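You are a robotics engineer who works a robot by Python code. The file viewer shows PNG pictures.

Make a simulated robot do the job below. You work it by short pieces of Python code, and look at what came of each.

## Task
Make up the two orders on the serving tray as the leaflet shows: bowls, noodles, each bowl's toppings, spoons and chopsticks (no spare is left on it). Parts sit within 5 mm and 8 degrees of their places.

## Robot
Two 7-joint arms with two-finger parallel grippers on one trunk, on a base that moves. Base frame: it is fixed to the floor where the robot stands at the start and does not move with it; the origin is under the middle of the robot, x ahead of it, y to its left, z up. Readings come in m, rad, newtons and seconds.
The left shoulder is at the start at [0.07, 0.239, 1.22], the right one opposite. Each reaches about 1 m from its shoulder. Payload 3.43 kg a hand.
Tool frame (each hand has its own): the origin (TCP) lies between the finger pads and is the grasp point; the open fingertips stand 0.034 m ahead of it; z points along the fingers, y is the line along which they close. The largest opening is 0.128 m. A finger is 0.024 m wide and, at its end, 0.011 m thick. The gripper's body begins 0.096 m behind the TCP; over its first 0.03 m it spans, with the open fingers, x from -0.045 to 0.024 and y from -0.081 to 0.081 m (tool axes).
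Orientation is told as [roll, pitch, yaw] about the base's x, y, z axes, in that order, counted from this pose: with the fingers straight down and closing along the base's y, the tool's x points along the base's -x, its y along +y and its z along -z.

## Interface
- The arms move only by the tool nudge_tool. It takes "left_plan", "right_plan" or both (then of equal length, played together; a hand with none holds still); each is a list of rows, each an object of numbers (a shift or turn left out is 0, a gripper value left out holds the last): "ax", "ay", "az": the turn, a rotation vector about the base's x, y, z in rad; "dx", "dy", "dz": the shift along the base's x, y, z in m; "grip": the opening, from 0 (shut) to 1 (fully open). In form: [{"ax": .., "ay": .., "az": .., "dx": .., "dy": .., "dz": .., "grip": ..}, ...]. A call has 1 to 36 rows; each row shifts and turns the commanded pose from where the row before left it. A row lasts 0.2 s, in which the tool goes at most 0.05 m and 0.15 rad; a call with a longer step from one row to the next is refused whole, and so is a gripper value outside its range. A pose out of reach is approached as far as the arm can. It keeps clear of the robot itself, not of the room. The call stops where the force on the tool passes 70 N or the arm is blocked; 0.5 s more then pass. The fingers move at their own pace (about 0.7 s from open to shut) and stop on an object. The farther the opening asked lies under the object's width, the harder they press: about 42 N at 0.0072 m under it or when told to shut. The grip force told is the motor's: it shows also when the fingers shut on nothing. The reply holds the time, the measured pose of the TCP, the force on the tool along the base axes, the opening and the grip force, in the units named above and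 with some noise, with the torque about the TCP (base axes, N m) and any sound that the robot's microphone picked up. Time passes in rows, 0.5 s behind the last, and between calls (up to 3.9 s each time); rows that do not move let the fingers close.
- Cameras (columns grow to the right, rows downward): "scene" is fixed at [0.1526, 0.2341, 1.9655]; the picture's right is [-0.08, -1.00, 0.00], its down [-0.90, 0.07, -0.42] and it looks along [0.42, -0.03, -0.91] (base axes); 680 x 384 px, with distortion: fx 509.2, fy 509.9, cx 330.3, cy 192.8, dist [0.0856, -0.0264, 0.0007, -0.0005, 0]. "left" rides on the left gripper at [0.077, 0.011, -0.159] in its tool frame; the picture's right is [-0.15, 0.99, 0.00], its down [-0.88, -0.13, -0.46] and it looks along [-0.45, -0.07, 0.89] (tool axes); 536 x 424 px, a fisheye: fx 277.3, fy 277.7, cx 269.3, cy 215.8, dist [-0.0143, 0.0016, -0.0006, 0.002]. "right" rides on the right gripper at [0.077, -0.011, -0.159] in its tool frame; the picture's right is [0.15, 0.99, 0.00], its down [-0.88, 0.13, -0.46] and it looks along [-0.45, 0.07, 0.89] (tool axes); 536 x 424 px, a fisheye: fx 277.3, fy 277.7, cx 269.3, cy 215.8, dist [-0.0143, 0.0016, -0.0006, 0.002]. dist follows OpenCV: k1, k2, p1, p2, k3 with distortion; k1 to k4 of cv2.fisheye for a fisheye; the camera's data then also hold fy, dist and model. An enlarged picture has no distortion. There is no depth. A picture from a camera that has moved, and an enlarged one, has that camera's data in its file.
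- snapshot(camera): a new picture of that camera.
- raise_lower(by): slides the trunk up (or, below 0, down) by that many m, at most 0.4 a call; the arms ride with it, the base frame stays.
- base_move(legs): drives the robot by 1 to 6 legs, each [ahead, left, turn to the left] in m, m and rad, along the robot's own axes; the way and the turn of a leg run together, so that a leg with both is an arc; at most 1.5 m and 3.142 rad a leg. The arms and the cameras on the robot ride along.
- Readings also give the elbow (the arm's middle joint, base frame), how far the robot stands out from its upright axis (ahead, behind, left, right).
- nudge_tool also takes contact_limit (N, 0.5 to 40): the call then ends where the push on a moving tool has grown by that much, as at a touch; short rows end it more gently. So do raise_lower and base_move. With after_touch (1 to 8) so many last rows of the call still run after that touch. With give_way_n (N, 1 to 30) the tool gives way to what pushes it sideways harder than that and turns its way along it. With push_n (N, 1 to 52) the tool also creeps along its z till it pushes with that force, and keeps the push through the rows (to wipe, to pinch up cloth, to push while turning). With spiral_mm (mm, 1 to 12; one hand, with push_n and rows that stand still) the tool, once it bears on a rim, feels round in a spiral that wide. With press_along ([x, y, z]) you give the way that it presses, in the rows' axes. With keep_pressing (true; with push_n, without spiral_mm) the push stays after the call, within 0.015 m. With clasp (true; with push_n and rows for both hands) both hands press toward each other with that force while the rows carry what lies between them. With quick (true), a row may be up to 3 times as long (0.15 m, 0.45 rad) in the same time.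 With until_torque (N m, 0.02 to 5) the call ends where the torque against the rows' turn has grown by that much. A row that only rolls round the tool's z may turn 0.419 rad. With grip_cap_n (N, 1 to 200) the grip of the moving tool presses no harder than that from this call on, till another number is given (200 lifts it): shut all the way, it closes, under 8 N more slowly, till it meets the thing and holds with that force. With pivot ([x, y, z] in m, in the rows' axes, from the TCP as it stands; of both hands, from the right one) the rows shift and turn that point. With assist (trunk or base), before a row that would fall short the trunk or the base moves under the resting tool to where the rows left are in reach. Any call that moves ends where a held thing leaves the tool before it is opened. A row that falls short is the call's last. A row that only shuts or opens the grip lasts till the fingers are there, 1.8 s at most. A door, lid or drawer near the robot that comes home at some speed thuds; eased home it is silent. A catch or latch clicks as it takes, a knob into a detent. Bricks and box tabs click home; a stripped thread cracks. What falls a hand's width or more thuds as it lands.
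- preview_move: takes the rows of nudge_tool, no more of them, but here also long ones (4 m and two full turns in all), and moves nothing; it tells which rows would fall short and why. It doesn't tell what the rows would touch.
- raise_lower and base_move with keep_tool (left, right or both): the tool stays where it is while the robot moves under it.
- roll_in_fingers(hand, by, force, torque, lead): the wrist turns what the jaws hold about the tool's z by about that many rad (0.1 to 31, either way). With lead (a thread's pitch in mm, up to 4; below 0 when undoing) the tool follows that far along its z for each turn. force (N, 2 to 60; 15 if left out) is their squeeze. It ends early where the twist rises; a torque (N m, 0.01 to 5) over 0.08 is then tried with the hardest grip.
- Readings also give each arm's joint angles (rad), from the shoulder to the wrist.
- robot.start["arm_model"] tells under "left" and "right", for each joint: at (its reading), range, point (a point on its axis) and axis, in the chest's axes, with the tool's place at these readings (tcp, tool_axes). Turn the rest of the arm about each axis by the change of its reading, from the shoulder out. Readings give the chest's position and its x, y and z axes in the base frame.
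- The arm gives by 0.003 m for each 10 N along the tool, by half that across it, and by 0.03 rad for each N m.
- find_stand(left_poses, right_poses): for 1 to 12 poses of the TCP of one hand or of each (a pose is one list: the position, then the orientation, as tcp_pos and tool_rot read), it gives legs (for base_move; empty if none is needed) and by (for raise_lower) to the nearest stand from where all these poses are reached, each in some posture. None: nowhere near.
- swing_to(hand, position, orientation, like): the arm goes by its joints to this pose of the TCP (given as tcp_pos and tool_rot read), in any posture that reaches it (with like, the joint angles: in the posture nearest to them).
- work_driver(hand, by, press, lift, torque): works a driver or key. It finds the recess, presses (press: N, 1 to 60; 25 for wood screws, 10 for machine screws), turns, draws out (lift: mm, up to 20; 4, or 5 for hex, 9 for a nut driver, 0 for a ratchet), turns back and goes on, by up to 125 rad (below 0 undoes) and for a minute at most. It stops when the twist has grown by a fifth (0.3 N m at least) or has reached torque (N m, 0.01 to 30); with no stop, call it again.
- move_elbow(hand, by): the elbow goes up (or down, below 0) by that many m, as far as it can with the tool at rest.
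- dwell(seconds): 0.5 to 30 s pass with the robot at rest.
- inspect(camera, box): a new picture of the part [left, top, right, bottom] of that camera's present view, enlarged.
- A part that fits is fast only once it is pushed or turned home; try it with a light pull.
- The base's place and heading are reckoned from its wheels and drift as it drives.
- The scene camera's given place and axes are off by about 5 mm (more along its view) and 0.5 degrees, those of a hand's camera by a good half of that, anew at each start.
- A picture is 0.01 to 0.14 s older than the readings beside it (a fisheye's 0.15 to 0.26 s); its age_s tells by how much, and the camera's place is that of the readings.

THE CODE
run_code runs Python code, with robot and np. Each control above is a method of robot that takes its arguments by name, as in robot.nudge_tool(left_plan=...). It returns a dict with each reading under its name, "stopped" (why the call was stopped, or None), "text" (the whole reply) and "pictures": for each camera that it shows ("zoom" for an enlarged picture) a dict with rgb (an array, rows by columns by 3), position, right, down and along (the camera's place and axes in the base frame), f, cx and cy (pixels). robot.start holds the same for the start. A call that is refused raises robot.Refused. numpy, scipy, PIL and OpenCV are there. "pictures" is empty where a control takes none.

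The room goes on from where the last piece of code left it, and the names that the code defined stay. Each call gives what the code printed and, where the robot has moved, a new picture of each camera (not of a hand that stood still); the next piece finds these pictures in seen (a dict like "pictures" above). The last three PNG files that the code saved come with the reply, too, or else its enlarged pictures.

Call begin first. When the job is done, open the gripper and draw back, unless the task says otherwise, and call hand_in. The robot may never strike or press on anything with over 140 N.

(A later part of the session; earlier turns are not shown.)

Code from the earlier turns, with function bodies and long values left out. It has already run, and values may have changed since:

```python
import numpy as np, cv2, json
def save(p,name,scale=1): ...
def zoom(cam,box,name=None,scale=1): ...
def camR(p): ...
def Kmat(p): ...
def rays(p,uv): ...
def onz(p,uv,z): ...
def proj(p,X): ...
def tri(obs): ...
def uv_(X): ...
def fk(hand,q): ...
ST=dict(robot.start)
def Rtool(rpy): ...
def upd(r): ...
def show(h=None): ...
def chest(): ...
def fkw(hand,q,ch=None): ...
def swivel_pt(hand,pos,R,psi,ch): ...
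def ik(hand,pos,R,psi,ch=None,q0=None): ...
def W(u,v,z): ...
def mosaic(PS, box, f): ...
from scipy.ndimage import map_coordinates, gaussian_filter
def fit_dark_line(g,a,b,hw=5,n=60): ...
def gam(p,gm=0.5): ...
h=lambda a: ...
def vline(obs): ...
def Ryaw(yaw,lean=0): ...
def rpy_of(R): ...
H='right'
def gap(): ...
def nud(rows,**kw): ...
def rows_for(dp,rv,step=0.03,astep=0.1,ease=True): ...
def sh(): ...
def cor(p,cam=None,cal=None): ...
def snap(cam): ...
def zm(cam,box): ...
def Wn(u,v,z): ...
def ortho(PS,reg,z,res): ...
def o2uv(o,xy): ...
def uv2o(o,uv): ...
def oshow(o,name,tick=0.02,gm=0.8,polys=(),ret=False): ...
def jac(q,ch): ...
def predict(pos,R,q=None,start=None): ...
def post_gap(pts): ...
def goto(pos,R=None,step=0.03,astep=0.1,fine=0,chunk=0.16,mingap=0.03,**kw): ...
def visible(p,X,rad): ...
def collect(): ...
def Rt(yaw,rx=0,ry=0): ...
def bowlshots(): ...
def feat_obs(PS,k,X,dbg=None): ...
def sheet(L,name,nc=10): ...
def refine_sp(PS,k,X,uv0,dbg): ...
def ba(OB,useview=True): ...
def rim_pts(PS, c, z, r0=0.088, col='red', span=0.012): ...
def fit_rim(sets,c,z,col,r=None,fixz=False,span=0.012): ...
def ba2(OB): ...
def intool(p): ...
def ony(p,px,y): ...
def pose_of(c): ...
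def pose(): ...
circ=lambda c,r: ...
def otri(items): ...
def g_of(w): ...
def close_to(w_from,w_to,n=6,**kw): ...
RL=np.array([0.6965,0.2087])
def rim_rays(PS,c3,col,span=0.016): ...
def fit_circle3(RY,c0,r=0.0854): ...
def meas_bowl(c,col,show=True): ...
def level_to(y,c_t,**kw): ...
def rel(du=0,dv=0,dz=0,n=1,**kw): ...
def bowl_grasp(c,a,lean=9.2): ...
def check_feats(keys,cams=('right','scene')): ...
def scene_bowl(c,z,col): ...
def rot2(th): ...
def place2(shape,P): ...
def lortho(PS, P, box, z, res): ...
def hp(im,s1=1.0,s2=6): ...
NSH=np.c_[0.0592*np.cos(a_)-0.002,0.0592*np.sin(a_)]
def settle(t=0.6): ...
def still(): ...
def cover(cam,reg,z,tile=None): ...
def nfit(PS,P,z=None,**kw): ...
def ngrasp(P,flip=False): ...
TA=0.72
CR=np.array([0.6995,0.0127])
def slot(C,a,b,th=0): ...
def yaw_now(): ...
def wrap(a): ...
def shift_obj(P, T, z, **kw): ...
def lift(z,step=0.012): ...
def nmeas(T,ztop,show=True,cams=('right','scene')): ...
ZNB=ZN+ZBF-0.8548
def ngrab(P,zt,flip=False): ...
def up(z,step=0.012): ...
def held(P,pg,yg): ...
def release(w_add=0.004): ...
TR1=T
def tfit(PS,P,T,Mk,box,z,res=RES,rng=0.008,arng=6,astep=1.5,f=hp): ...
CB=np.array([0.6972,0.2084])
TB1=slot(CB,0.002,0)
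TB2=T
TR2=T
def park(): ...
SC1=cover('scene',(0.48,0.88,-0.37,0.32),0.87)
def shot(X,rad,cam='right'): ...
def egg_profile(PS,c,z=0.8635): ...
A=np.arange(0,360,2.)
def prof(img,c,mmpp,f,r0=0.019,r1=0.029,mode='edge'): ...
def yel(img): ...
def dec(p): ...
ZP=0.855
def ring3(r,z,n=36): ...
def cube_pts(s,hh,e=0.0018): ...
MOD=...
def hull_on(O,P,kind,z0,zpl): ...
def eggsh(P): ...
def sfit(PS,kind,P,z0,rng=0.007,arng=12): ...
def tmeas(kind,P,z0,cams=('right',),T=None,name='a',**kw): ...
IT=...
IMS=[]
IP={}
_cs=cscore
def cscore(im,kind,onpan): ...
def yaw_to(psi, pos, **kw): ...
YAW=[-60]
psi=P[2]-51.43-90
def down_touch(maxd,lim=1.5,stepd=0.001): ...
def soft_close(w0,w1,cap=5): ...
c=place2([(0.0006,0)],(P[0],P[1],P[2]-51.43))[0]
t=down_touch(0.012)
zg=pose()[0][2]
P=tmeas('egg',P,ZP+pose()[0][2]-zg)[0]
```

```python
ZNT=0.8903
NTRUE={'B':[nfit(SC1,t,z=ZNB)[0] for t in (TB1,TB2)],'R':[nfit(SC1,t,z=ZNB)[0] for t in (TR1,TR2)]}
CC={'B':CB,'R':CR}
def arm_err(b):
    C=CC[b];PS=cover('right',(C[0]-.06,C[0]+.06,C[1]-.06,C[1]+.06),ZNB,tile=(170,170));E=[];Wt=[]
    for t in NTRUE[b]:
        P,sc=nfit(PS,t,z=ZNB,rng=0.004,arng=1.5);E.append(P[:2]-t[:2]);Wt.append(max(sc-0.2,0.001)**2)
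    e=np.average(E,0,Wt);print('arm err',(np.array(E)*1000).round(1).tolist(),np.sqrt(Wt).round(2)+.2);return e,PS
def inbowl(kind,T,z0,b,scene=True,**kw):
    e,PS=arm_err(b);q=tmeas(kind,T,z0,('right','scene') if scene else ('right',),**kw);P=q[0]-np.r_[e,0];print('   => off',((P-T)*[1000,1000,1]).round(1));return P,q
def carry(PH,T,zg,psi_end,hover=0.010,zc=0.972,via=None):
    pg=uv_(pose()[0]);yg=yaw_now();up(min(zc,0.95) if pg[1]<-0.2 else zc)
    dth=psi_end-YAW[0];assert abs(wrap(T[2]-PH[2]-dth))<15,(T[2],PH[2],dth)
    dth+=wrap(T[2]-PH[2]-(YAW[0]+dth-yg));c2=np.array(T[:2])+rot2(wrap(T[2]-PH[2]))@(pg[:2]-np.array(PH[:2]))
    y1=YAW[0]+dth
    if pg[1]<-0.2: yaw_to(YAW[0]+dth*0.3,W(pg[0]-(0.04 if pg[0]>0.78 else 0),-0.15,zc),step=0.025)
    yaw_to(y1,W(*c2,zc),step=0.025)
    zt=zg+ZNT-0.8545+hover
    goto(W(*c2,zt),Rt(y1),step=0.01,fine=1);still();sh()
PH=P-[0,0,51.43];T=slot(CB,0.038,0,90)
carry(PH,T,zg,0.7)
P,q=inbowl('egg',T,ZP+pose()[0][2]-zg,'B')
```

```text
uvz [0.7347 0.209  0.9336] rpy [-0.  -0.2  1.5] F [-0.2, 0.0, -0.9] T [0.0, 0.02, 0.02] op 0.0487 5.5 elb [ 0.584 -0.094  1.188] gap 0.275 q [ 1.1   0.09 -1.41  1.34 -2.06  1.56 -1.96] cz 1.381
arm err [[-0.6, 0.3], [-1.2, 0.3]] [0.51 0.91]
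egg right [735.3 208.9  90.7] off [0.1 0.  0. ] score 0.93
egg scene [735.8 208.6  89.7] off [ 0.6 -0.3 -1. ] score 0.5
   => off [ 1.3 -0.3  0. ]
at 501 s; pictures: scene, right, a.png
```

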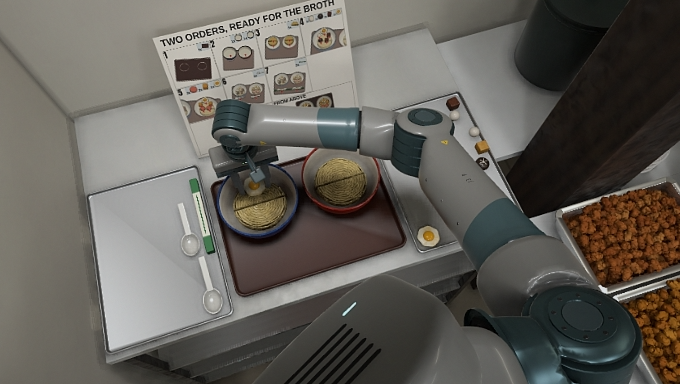

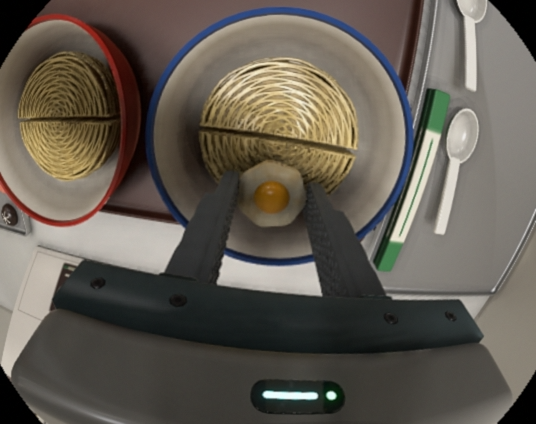

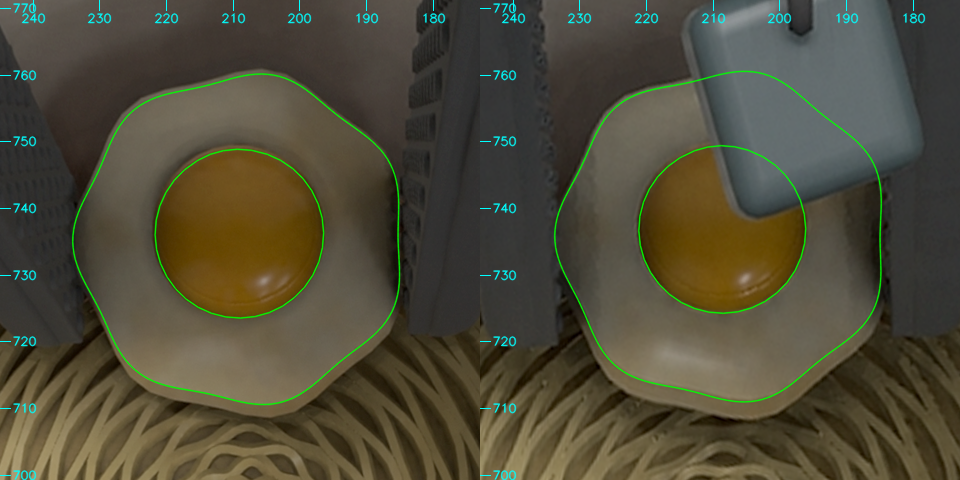

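```python
def put(P,T,kind,zg,b,wadd=0.005,lim=1.2):
    d=T[:2]-P[:2]
    if np.linalg.norm(d)>0.0005: rel(d[0],d[1],-0.003)
    else: rel(0,0,-0.003)
    t=down_touch(0.013,lim);sh();z0=0.8545+pose()[0][2]-zg;print('set-down height',round(z0,4),t)
    assert abs(z0-ZNT)<0.0025
    release(wadd)
    p,R=pose();goto(np.r_[p[:2],p[2]+0.022],R,step=0.004);goto(np.r_[p[:2],0.972],R,step=0.015)
    return inbowl(kind,T,ZNT+0.0005,b,scene=False)[0]
DONE={}
DONE['eggB']=put(P,T,'egg',zg,'B')
TG={'eggB':('egg',slot(CB,0.0372,0,90))}
def to_pan(P,psi,z=0.93,w=0.04):
    nud([dict(grip=g_of(w))])
    u=float(np.clip(P[0],0.60,0.76));dy=psi-YAW[0];y0=YAW[0]
    yaw_to(y0+dy*0.6,W(u,-0.06,0.972));upd(robot.move_elbow(hand=H,by=-0.10))
    if P[1]<-0.2:
        yaw_to(psi,W((u+P[0])/2,-0.17,0.945));upd(robot.move_elbow(hand=H,by=-0.06))
    else: yaw_to(psi,W(P[0],min(P[1],-0.13),0.965))
    goto(W(P[0],P[1],z),Rt(psi),fine=1);still();sh()
to_pan(IP['bc1'],-92)
P=tmeas('bc',(0.654,-0.2794,-3),ZP,name='b')[0]
```

```text
STOPPED: stopped in row 8 (right hand): the force on the tool changed by as much as was asked; the commanded pose now lies on the row's line, as far along as the tool got
uvz [0.734  0.2091 0.925 ] rpy [ 0.  -0.1  1.4] F [-1.1, 0.6, -0.4] T [0.03, 0.0, 0.0] op 0.0487 5.3 elb [ 0.584 -0.094  1.186] gap 0.276 q [ 1.09  0.09 -1.42  1.33 -2.06  1.55 -1.97] cz 1.381
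set-down height 0.892 True
arm err [[-0.6, 3.0], [-1.2, 0.3]] [0.59 0.92]
egg right [734.5 211.5  91.7] off [-0.7  2.6  1. ] score 0.95
   => off [0.3 1.7 1. ]
uvz [ 0.6552 -0.28    0.9314] rpy [ -0.   -0.  -92.1] F [0.1, -0.9, -0.7] T [0.0, 0.02, 0.01] op 0.0405 0.1 elb [ 0.341 -0.397  1.118] gap 0.037 q [ 0.4   0.84 -0.42  1.78 -2.21  1.77 -1.09] cz 1.382
bc right [ 655.1 -278.8   -6. ] off [ 1.1  0.6 -3. ] score 0.97
at 527 s; pictures: scene, right, a.png, b.png
```

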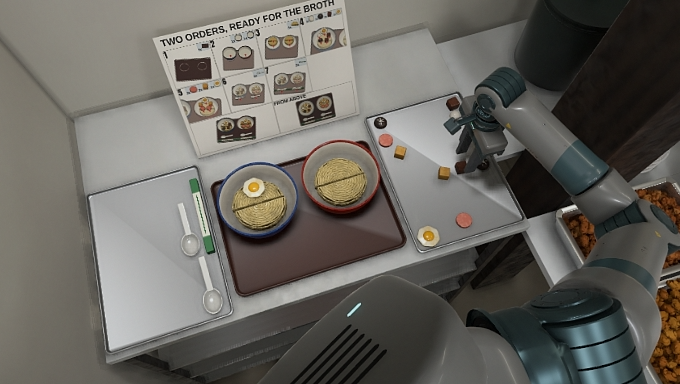

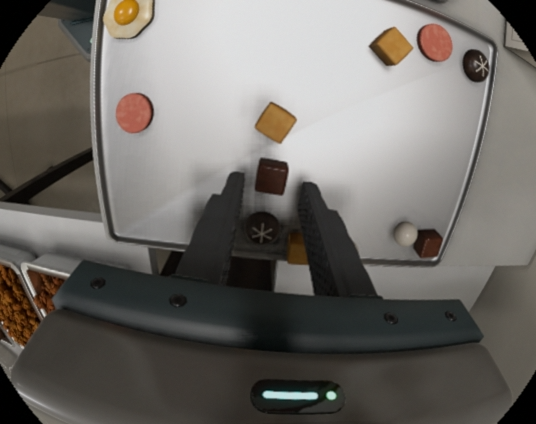

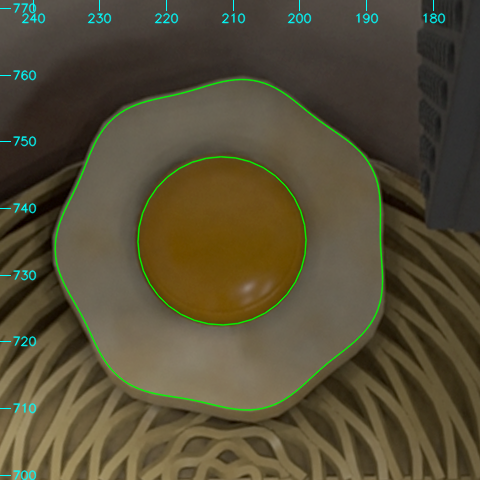

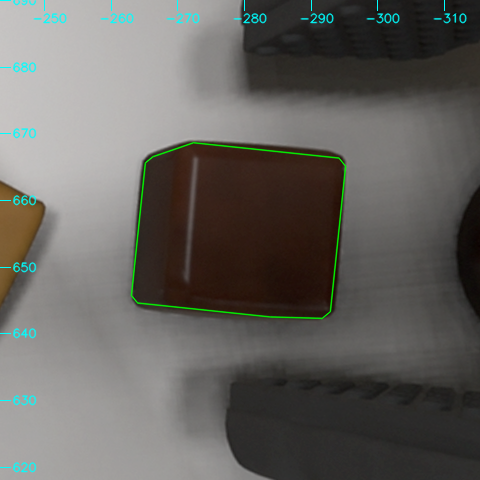

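```python
def survey(b,items=(),name='a'):
    C=CC[b];PS=cover('scene',(C[0]-.075,C[0]+.075,C[1]-.075,C[1]+.075),0.895)
    ts=[slot(C,0.002,0),slot(C,-0.002,0,180)];NTRUE[b]=[]
    for t in ts:
        P,sc=nfit(PS,t,z=ZNB);NTRUE[b].append(P);print('noodle off',((P-t)*[1000,1000,1]).round(1),sc)
    polys=[place2(NSH,t) for t in ts];IMS.clear()
    for k in items:
        kind,T=TG[k];DONE[k]=tmeas(kind,T,ZNT+0.0005,(PS,),name=None)[0]
        O=uv_(cor(PS[0])['position']);polys.append((hull_on(O,T,kind,ZNT+0.0005,ZNB),(255,0,255)))
    oshow(ortho(PS,(C[0]-.075,C[0]+.075,C[1]-.075,C[1]+.075),ZNB,0.00016),name,0.01,polys=polys)
survey('B',['eggB'])
cb=scene_bowl(RL,0.9153,'blue')
```

```text
noodle off [0.6 2.4 0. ] 0.57
noodle off [ 0.3 -0.3  0.4] 0.85
egg scene [735.9 211.3  90.7] off [1.5 2.4 0. ] score 0.87
blue scene [698.4 208.5  85.9] 126
at 527 s; pictures: a.png
```

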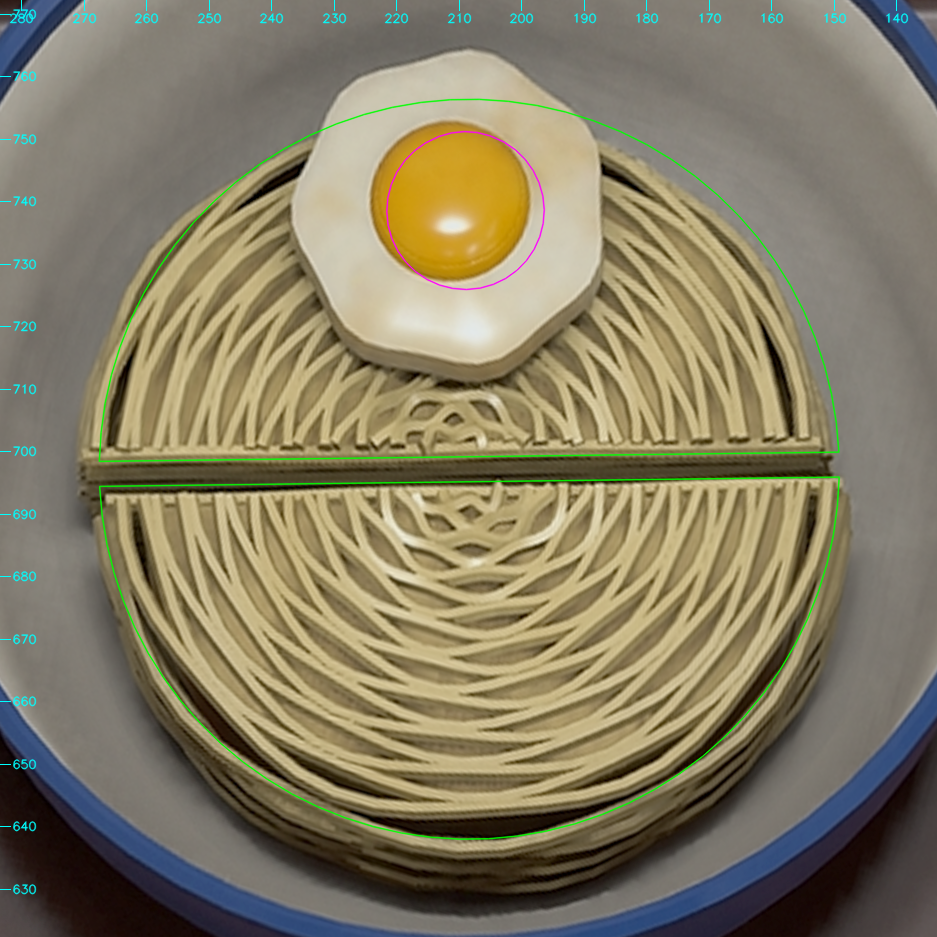

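```python
IP['bc1']=P
yaw_to(-70,W(0.68,-0.16,0.96));yaw_to(-30,W(0.71,0.0,0.975))
nud([dict(grip=g_of(0.060))])
c=place2([(0.024,0.0025)],(*CB,TA))[0]
yaw_to(0.72,W(*c,0.972));goto(W(*c,0.931),Rt(0.72),step=0.008,fine=1);sh()
t=down_touch(0.011,1.5);sh();assert t and pose()[0][2]<0.9265
e0,_=arm_err('B')
rel(0,0,-0.0004);rel(0,-0.0025,0,5);still();sh()
e1,_=arm_err('B')
p,R=pose();goto(np.r_[p[:2],p[2]+0.02],R,step=0.004);goto(np.r_[p[:2],0.972],R,step=0.015)
yaw_to(-30,W(0.68,0.02,0.975));still()
survey('B',['eggB']);cb=scene_bowl(RL,0.9153,'blue')
```

```text
uvz [0.7211 0.2107 0.9305] rpy [ 0.3 -0.   0.7] F [-0.2, 0.0, 0.0] T [0.01, 0.01, 0.0] op 0.0596 0.1 elb [ 0.57  -0.093  1.161] gap 0.277 q [ 1.01  0.09 -1.31  1.38 -2.15  1.64 -1.96] cz 1.380
STOPPED: stopped in row 7 (right hand): the force on the tool changed by as much as was asked; the commanded pose now lies on the row's line, as far along as the tool got
uvz [0.7218 0.2115 0.924 ] rpy [ 0.2 -0.1  0.7] F [-0.3, -0.8, 0.3] T [-0.04, 0.05, -0.01] op 0.0596 0.1 elb [ 0.568 -0.091  1.161] gap 0.277 q [ 1.01  0.09 -1.31  1.37 -2.16  1.63 -1.97] cz 1.380
arm err [[-0.9, 0.3], [-0.6, 0.3]] [0.4  0.91]
uvz [0.7225 0.2087 0.9249] rpy [ 0.2 -0.1  0.8] F [-0.7, -0.2, 0.8] T [0.02, -0.04, -0.03] op 0.0596 0.0 elb [ 0.57  -0.097  1.163] gap 0.275 q [ 1.01  0.09 -1.31  1.38 -2.16  1.63 -1.97] cz 1.380
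arm err [[0.0, -0.6], [-0.3, -0.0]] [0.39 0.92]
noodle off [0.6 2.1 0.4] 0.57
noodle off [ 0.3 -0.3  0.4] 0.85
egg scene [735.7 211.1  91.7] off [1.3 2.2 1. ] score 0.87
blue scene [698.5 208.5  85.9] 126
at 553 s; pictures: scene, right, a.png
```

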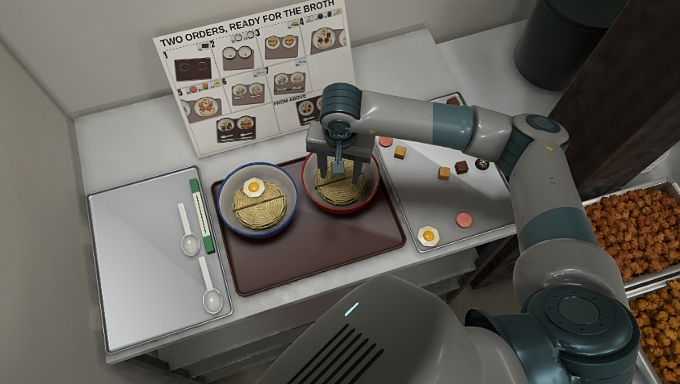

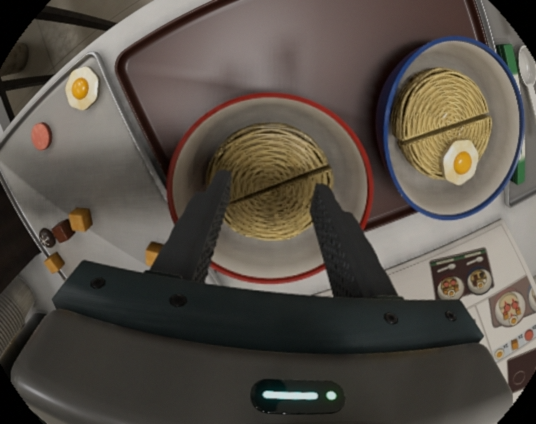

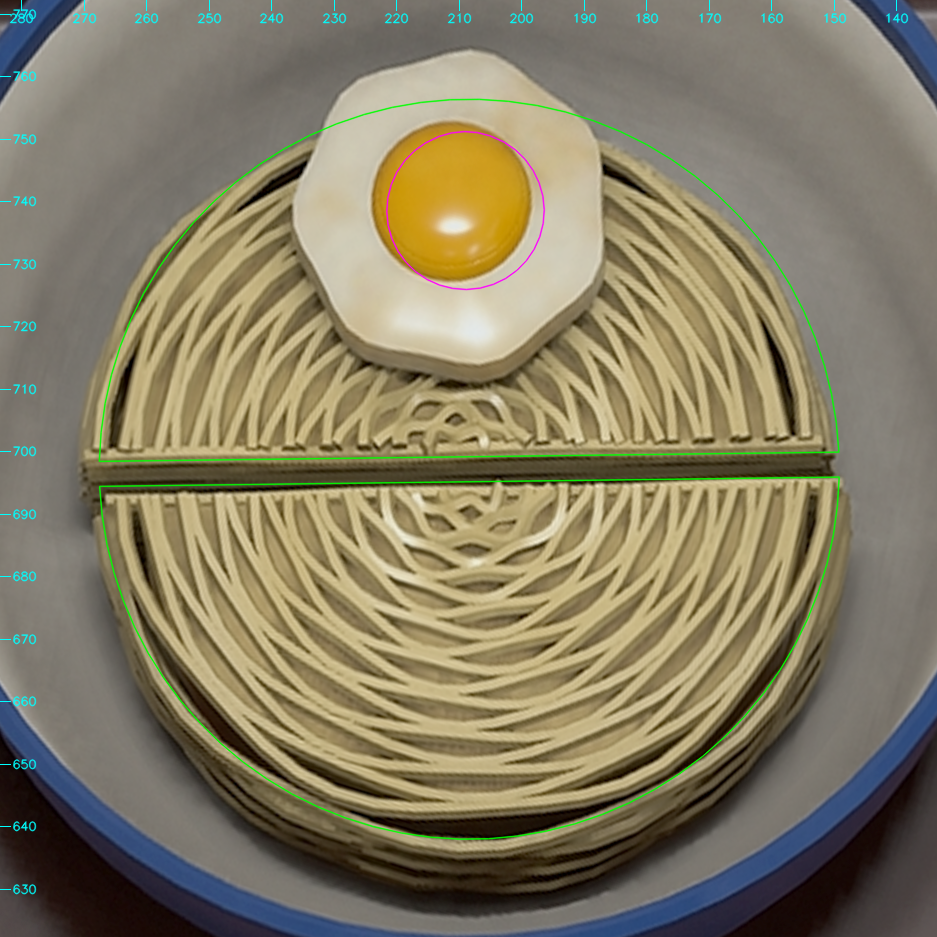

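```python
yaw_to(0.72,W(*c,0.972));goto(W(*c,0.931),Rt(0.72),step=0.008,fine=1)
t=down_touch(0.011,1.5);sh();assert t and pose()[0][2]<0.9265
r=nud([{}]*4,push_n=2.5,keep_pressing=True);sh()
d=W(0,-0.0026,0)/6
r=nud([dict(dx=float(d[0]),dy=float(d[1]))]*6+[{}]*2,push_n=2.5);sh()
p,R=pose();nud([dict(dz=0.001)]*3);goto(np.r_[p[:2],p[2]+0.02],R,step=0.004);goto(np.r_[p[:2],0.972],R,step=0.015)
yaw_to(-30,W(0.68,0.02,0.975));still()
survey('B',['eggB']);cb=scene_bowl(RL,0.9153,'blue')
```

```text
STOPPED: stopped in row 9 (right hand): the force on the tool changed by as much as was asked; the commanded pose now lies on the row's line, as far along as the tool got
uvz [0.721  0.21   0.9239] rpy [-0.1  0.2  0.6] F [0.2, 0.9, -0.3] T [-0.01, -0.01, -0.01] op 0.0596 0.2 elb [ 0.576 -0.097  1.174] gap 0.274 q [ 1.05  0.09 -1.38  1.37 -2.11  1.59 -1.94] cz 1.381
uvz [0.7224 0.2112 0.925 ] rpy [ 0.  -0.   0.6] F [0.9, -0.6, 2.9] T [-0.01, -0.06, -0.02] op 0.0597 0.1 elb [ 0.576 -0.097  1.174] gap 0.274 q [ 1.05  0.09 -1.38  1.37 -2.11  1.59 -1.94] cz 1.381
uvz [0.722  0.2075 0.9244] rpy [0.  0.1 0.7] F [-0.1, 1.4, 1.8] T [0.0, -0.04, 0.01] op 0.0597 0.0 elb [ 0.573 -0.101  1.175] gap 0.271 q [ 1.05  0.1  -1.38  1.37 -2.11  1.59 -1.94] cz 1.381
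noodle off [ 0.3 -0.3  0. ] 0.57
noodle off [ 0.3 -0.3  0. ] 0.85
egg scene [735.6 208.7  91.7] off [ 1.2 -0.1  1. ] score 0.87
blue scene [698.4 208.5  85.9] 126
at 574 s; pictures: scene, a.png
```

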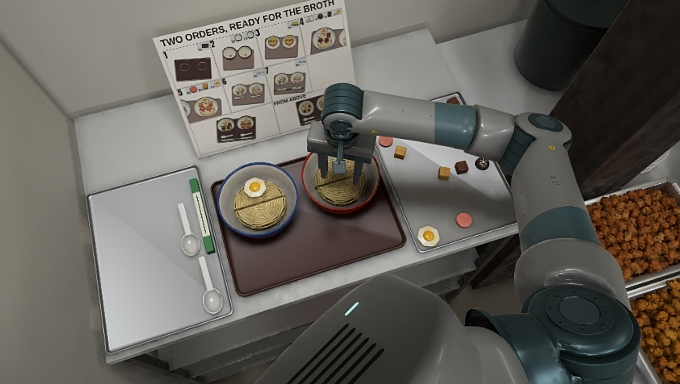

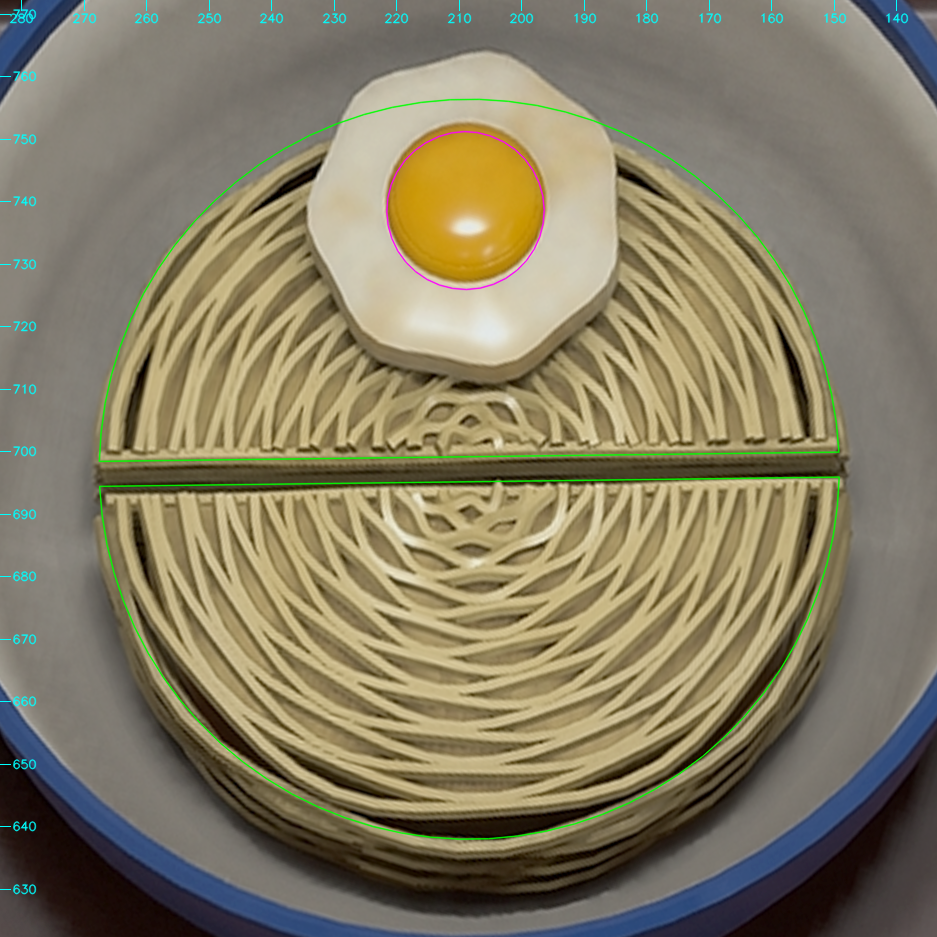

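```python
def grab(kind,P,psi_of,ztip,w0,w1,cap=5,wexp=None,name='b'):
    P=tmeas(kind,P,ZP,name=name)[0];psi=psi_of(P);YAW[0]=psi
    zt=0.8543+ztip+0.034
    goto(W(P[0],P[1],max(zt+0.018,0.917)),Rt(psi),step=0.008,fine=1)
    ok=goto(W(P[0],P[1],zt),Rt(psi),step=0.003,contact_limit=1.5)
    if not ok: sh();raise RuntimeError('touch on the way down')
    soft_close(w0,w1,cap);sh();zg=pose()[0][2]
    if wexp: assert abs(ST[H+'_opening']-wexp)<0.003
    up(zg+0.018);still()
    PH=tmeas(kind,P,ZP+pose()[0][2]-zg,name=name)[0]
    return PH,zg
def put(P,T,kind,zg,b,wadd=0.005,lim=1.2,back=0.0):
    d=T[:2]-P[:2];dth=wrap(T[2]-P[2]) if kind in('oc','bc','egg') else 0
    dd=W(d[0],d[1],-0.003) if np.linalg.norm(d)>0.0005 else np.array([0,0,-0.003])
    nud([dict(dx=float(dd[0]),dy=float(dd[1]),dz=float(dd[2]),az=float(np.radians(dth) if 1.5<abs(dth)<8 else 0))])
    t=down_touch(0.013,lim);sh();z0=0.8545+pose()[0][2]-zg;print('set-down height',round(z0,4),t)
    assert abs(z0-ZNT)<0.003
    if back: rel(0,0,back)
    release(wadd)
    p,R=pose();goto(np.r_[p[:2],p[2]+0.022],R,step=0.004);goto(np.r_[p[:2],0.972],R,step=0.015)
    return inbowl(kind,T,ZNT+0.0005,b,scene=False)[0]
to_pan(IP['bc1'],-96,w=0.036)
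PH,zg=grab('bc',IP['bc1'],lambda P:P[2]-90,0.011,0.036,0.016,5,0.0235)
TG['bc1']=('bc',slot(CB,0.0115,-0.0354));T=slot(CB,0.0113,-0.0358)
carry(PH,T,zg,-89.3,hover=0.012)
P,q=inbowl('bc',T,ZP+pose()[0][2]-zg,'B')
```

```text
uvz [ 0.6555 -0.2799  0.9309] rpy [ -0.   -0.  -95.9] F [0.0, 0.6, -0.2] T [0.0, 0.0, 0.02] op 0.0354 0.1 elb [ 0.338 -0.394  1.118] gap 0.040 q [ 0.39  0.82 -0.39  1.78 -2.23  1.79 -1.04] cz 1.382
bc right [ 653.2 -278.2   -3. ] off [-1.8  0.6  3. ] score 0.99
uvz [ 0.6529 -0.2786  0.8997] rpy [  0.    0.  -92.8] F [0.3, 0.6, 0.2] T [-0.01, 0.0, -0.03] op 0.0237 5.3 elb [ 0.338 -0.396  1.121] gap 0.039 q [ 0.38  0.84 -0.47  1.74 -2.23  1.68 -1.09] cz 1.382
bc right [ 650.4 -278.6  -13. ] off [ -2.9  -0.5 -10. ] score 0.97
uvz [0.7118 0.1733 0.9481] rpy [  0.2  -0.  -78.9] F [0.1, 0.5, -0.2] T [0.0, -0.01, 0.0] op 0.0237 5.6 elb [ 0.568 -0.132  1.163] gap 0.236 q [ 1.02  0.18 -1.3   1.52 -2.13  1.68 -0.54] cz 1.382
arm err [[-0.3, -0.0], [-1.2, -0.3]] [0.4  0.83]
bc right [712.3 172.6  12.7] off [ 3.3 -0.2 12. ] score 0.96
bc scene [702.  179.7  -0.3] off [-6.9  6.9 -1. ] score -0.73
   => off [ 4.4  0.1 12. ]
at 617 s; pictures: scene, right, b.png, a.png
```

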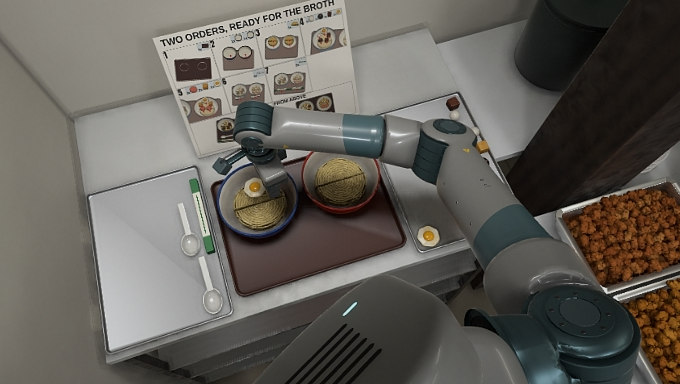

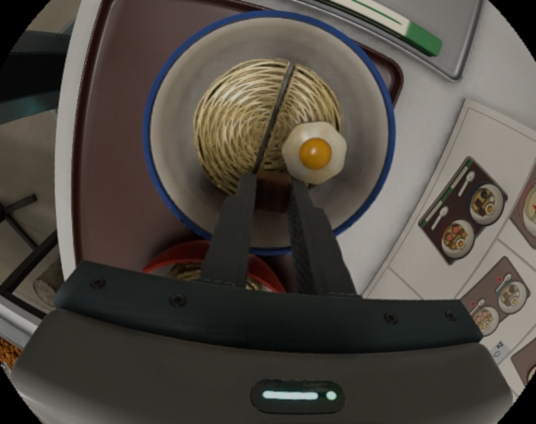

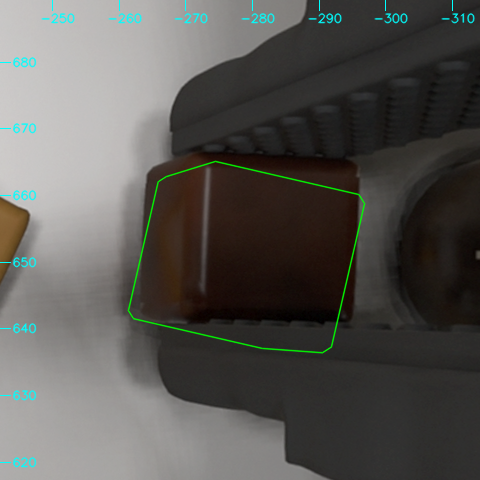

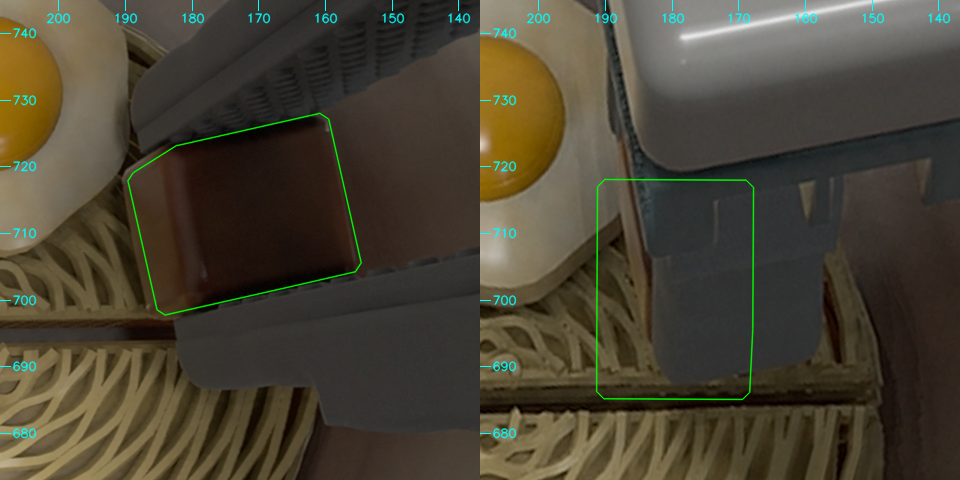

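```python
P[2]=yaw_now()+90
shift_obj(P,T,pose()[0][2]-0.002,step=0.004,astep=0.05,fine=1);YAW[0]=-89.3;still();sh()
P,q=inbowl('bc',T,ZP+pose()[0][2]-zg,'B',scene=False)
assert np.linalg.norm(P[:2]-T[:2])<0.003
P[2]=yaw_now()+90
DONE['bc1']=put(P,T,'bc',zg,'B')
```

```text
uvz [0.7081 0.1715 0.9461] rpy [  0.1  -0.2 -89.8] F [-0.3, 0.2, 0.2] T [0.0, -0.02, 0.01] op 0.0237 4.7 elb [ 0.561 -0.131  1.153] gap 0.239 q [ 0.98  0.18 -1.26  1.52 -2.17  1.71 -0.37] cz 1.382
arm err [[-0.3, -1.2], [-0.9, -1.5]] [0.45 0.86]
bc right [708.6 170.6  -0.3] off [-0.3 -2.1 -1. ] score 0.97
   => off [ 0.5 -0.6 -1. ]
STOPPED: stopped in row 9 (right hand): the force on the tool changed by as much as was asked; the commanded pose now lies on the row's line, as far along as the tool got
uvz [0.7074 0.1747 0.9367] rpy [  0.2  -0.1 -89.8] F [0.5, -0.2, 0.0] T [0.0, 0.03, 0.0] op 0.0237 5.7 elb [ 0.56  -0.131  1.151] gap 0.240 q [ 0.98  0.17 -1.26  1.51 -2.18  1.7  -0.37] cz 1.382
set-down height 0.8915 True
arm err [[-0.6, -0.9], [-0.9, -1.2]] [0.46 0.87]
bc right [707.4 172.1  -2.3] off [-1.5 -0.6 -3. ] score 0.92
   => off [-0.7  0.6 -3. ]
at 628 s; pictures: scene, right, a.png
```

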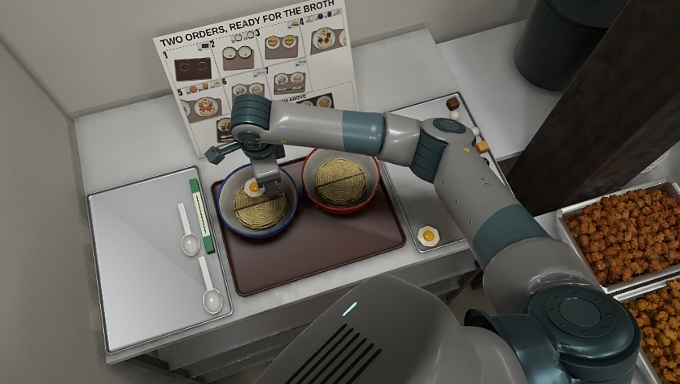

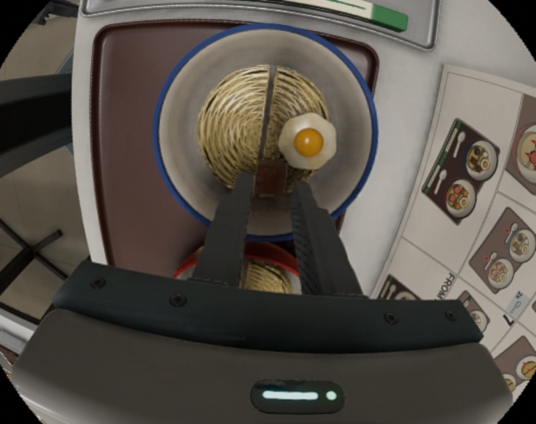

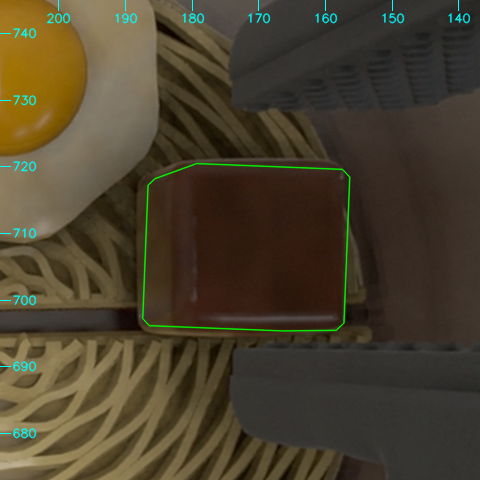

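```python
MOD['bc']=cube_pts(0.024,0.0235);MOD['oc']=cube_pts(0.024,0.0235)
def grab(kind,P,psi_of,ztip,w0,w1,cap=5,wexp=None,name='b',touch=False,off=0.0,meas=True):
    if meas: P=tmeas(kind,P,ZP,name=name)[0]
    psi=psi_of(P);YAW[0]=psi;ydir=rot2(psi+90)@[1,0];c=P[:2]+ydir*off
    zt=0.8543+ztip+0.034
    goto(W(*c,max(zt+0.018,0.917)),Rt(psi),step=0.008,fine=1)
    if touch:
        ok=goto(W(*c,0.896),Rt(psi),step=0.003,contact_limit=1.5);goto(W(*c,0.896),Rt(psi),fine=1) if ok else 0
        t=down_touch(0.012);sh();assert pose()[0][2]<0.8905;rel(0,0,ztip)
    else:
        ok=goto(W(*c,zt),Rt(psi),step=0.003,contact_limit=1.5)
        if not ok: sh();raise RuntimeError('touch on the way down')
    soft_close(w0,w1,cap);sh();zg=pose()[0][2];c0=uv_(pose()[0])[:2]
    if wexp: assert abs(ST[H+'_opening']-wexp)<0.003
    lat=(P[:2]-c0)-ydir*((P[:2]-c0)@ydir)
    up(zg+0.018);still();save(gam(zm('right',[205,115,345,255]),0.6),'c.png',1)
    c1=uv_(pose()[0])[:2];th=P[2]+(wrap((yaw_now()-P[2])*4)/4 if kind in('oc','bc') else 0)
    return np.r_[c1+lat-ydir*off,th],zg
P=np.array([0.8295,-0.331,8.0])
to_pan(P,-172,w=0.033)
PH,zg=grab('bc',P,lambda P:P[2]-180,0.0125,0.033,0.016,5,0.0237)
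```

```text
uvz [ 0.8288 -0.3311  0.9302] rpy [   0.1   -0.1 -172.2] F [0.3, -0.1, -0.5] T [-0.01, 0.01, -0.04] op 0.0323 0.1 elb [ 0.489 -0.319  1.171] gap 0.049 q [ 0.86  0.62 -0.58  0.98 -2.33  1.63 -0.1 ] cz 1.382
bc right [ 830.3 -329.     6. ] off [ 0.8  2.  -2. ] score 0.97
uvz [ 0.8279 -0.3299  0.9021] rpy [  -0.3   -0.1 -174. ] F [0.4, 0.3, 0.6] T [-0.01, -0.05, 0.0] op 0.0236 5.2 elb [ 0.493 -0.312  1.161] gap 0.057 q [ 0.85  0.6  -0.59  0.92 -2.33  1.57 -0.08] cz 1.382
at 652 s; pictures: scene, right, b.png, c.png
```

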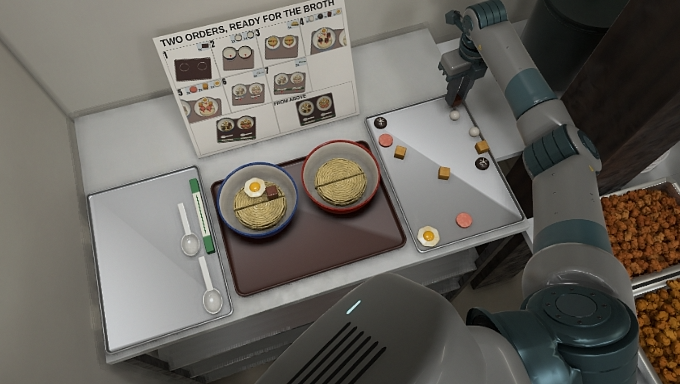

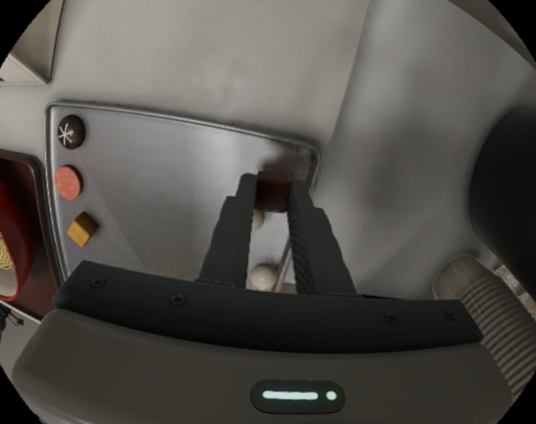

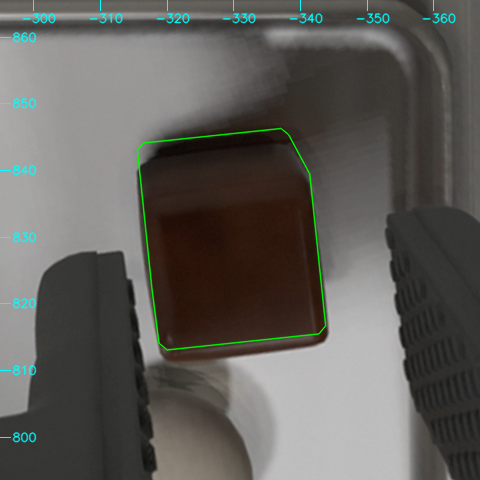

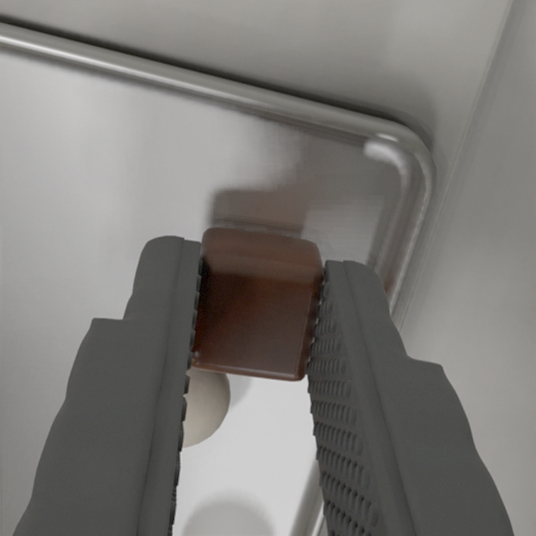

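```python
def place_item(key,kind,b,PH,T,zg,psi_end,hover=0.012,**kw):
    carry(PH,T,zg,psi_end,hover=hover)
    P,q=inbowl(kind,T,ZP+pose()[0][2]-zg,b,scene=False)
    if kind in('oc','bc'): P[2]=T[2]+wrap((yaw_now()-T[2])*4)/4
    assert np.linalg.norm(P[:2]-T[:2])<0.004
    DONE[key]=put(P,T,kind,zg,b,**kw)
T=slot(CB,-0.0301,-0.0219);TG['bc2']=('bc',T)
place_item('bc2','bc','B',PH,T,zg,-179.3)
```

```text
uvz [0.6668 0.1862 0.9493] rpy [  -0.1    0.2 -179.3] F [-0.2, 0.6, -0.4] T [-0.06, 0.03, -0.02] op 0.0236 5.0 elb [ 0.557 -0.134  1.153] gap 0.236 q [ 0.98  0.18 -1.31  1.65 -2.15  1.72  1.32] cz 1.383
arm err [[-0.6, -0.3], [-0.6, -0.3]] [0.43 0.67]
bc right [666.9 185.7   1.7] off [-0.5 -0.5  1. ] score 0.92
   => off [ 0.1 -0.1  1. ]
STOPPED: stopped in row 11 (right hand): the force on the tool changed by as much as was asked; the commanded pose now lies on the row's line, as far along as the tool got
uvz [0.6662 0.1851 0.9398] rpy [  -0.     0.3 -179.2] F [0.1, 0.0, -0.1] T [-0.02, -0.01, 0.03] op 0.0236 5.6 elb [ 0.555 -0.132  1.148] gap 0.237 q [ 0.97  0.18 -1.32  1.63 -2.16  1.7   1.31] cz 1.383
set-down height 0.8922 True
arm err [[-1.5, -0.9], [-2.7, -0.9]] [0.42 0.69]
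bc right [664.8 185.5  -1.3] off [-2.6 -0.6 -2. ] score 0.93
   => off [-0.1  0.3 -2. ]
at 678 s; pictures: scene, right, a.png
```

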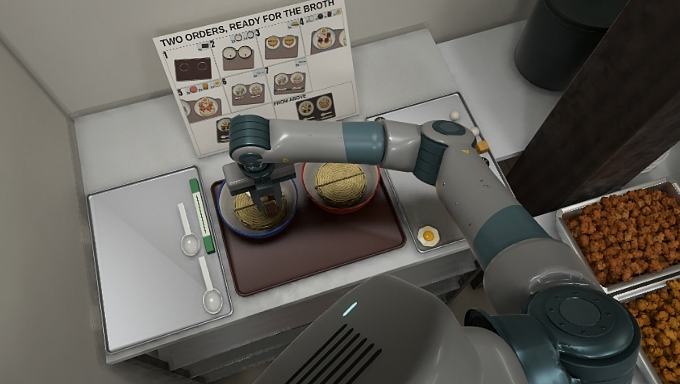

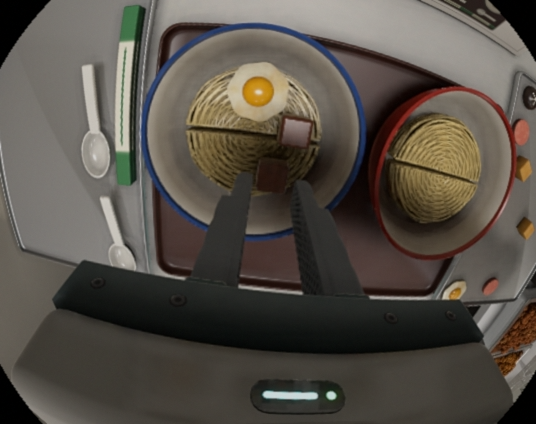

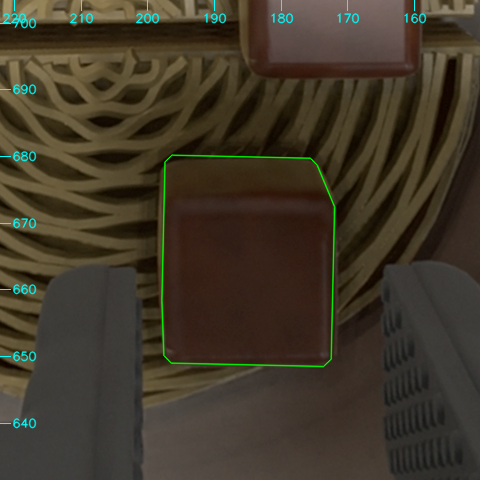

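```python
def fingers(c,psi,w):
    return [(place2([(s*w/2,-.012),(s*w/2,.012),(s*(w/2+.0115),.012),(s*(w/2+.0115),-.012)],(c[0],c[1],psi+90)),(255,0,255)) for s in (1,-1)]
P=IP['mush2'].copy();c=place2([(0,0.005)],(P[0],P[1],20))[0]
to_pan(np.r_[c,0],-70,w=0.040)
P=tmeas('mush',P,ZP,name='b')[0]
c=place2([(0,0.005)],(P[0],P[1],20))[0]
reg=(0.60,0.71,-0.38,-0.28)
oshow(ortho(cover('right',reg,0.856),reg,0.856,0.00015),'a',0.01,gm=0.6,polys=fingers(c,-70,0.040)+[circ(P,0.0167)])
survey('B',['eggB','bc1','bc2'],'c')
```

```text
uvz [ 0.6521 -0.3291  0.9291] rpy [  0.   0. -70.] F [0.3, 0.2, 0.5] T [0.02, 0.02, 0.01] op 0.0402 0.1 elb [ 0.324 -0.398  1.114] gap 0.020 q [ 0.33  0.83 -0.27  1.71 -2.25  1.79 -1.63] cz 1.382
mush right [ 652.1 -333.2    0. ] off [0.1 1.5 0. ] score 0.98
noodle off [ 0.3 -0.3  0.4] 0.42
noodle off [ 0.3 -0.3  0.4] 0.69
egg scene [735.6 208.7  91.7] off [ 1.2 -0.1  1. ] score 0.87
bc scene [707.3 174.5   0.7] off [-1.8  1.4  0. ] score 0.92
bc scene [666.6 186.6   1.7] off [-0.8  0.5  1. ] score 0.9
at 699 s; pictures: scene, right, b.png, a.png, c.png
```

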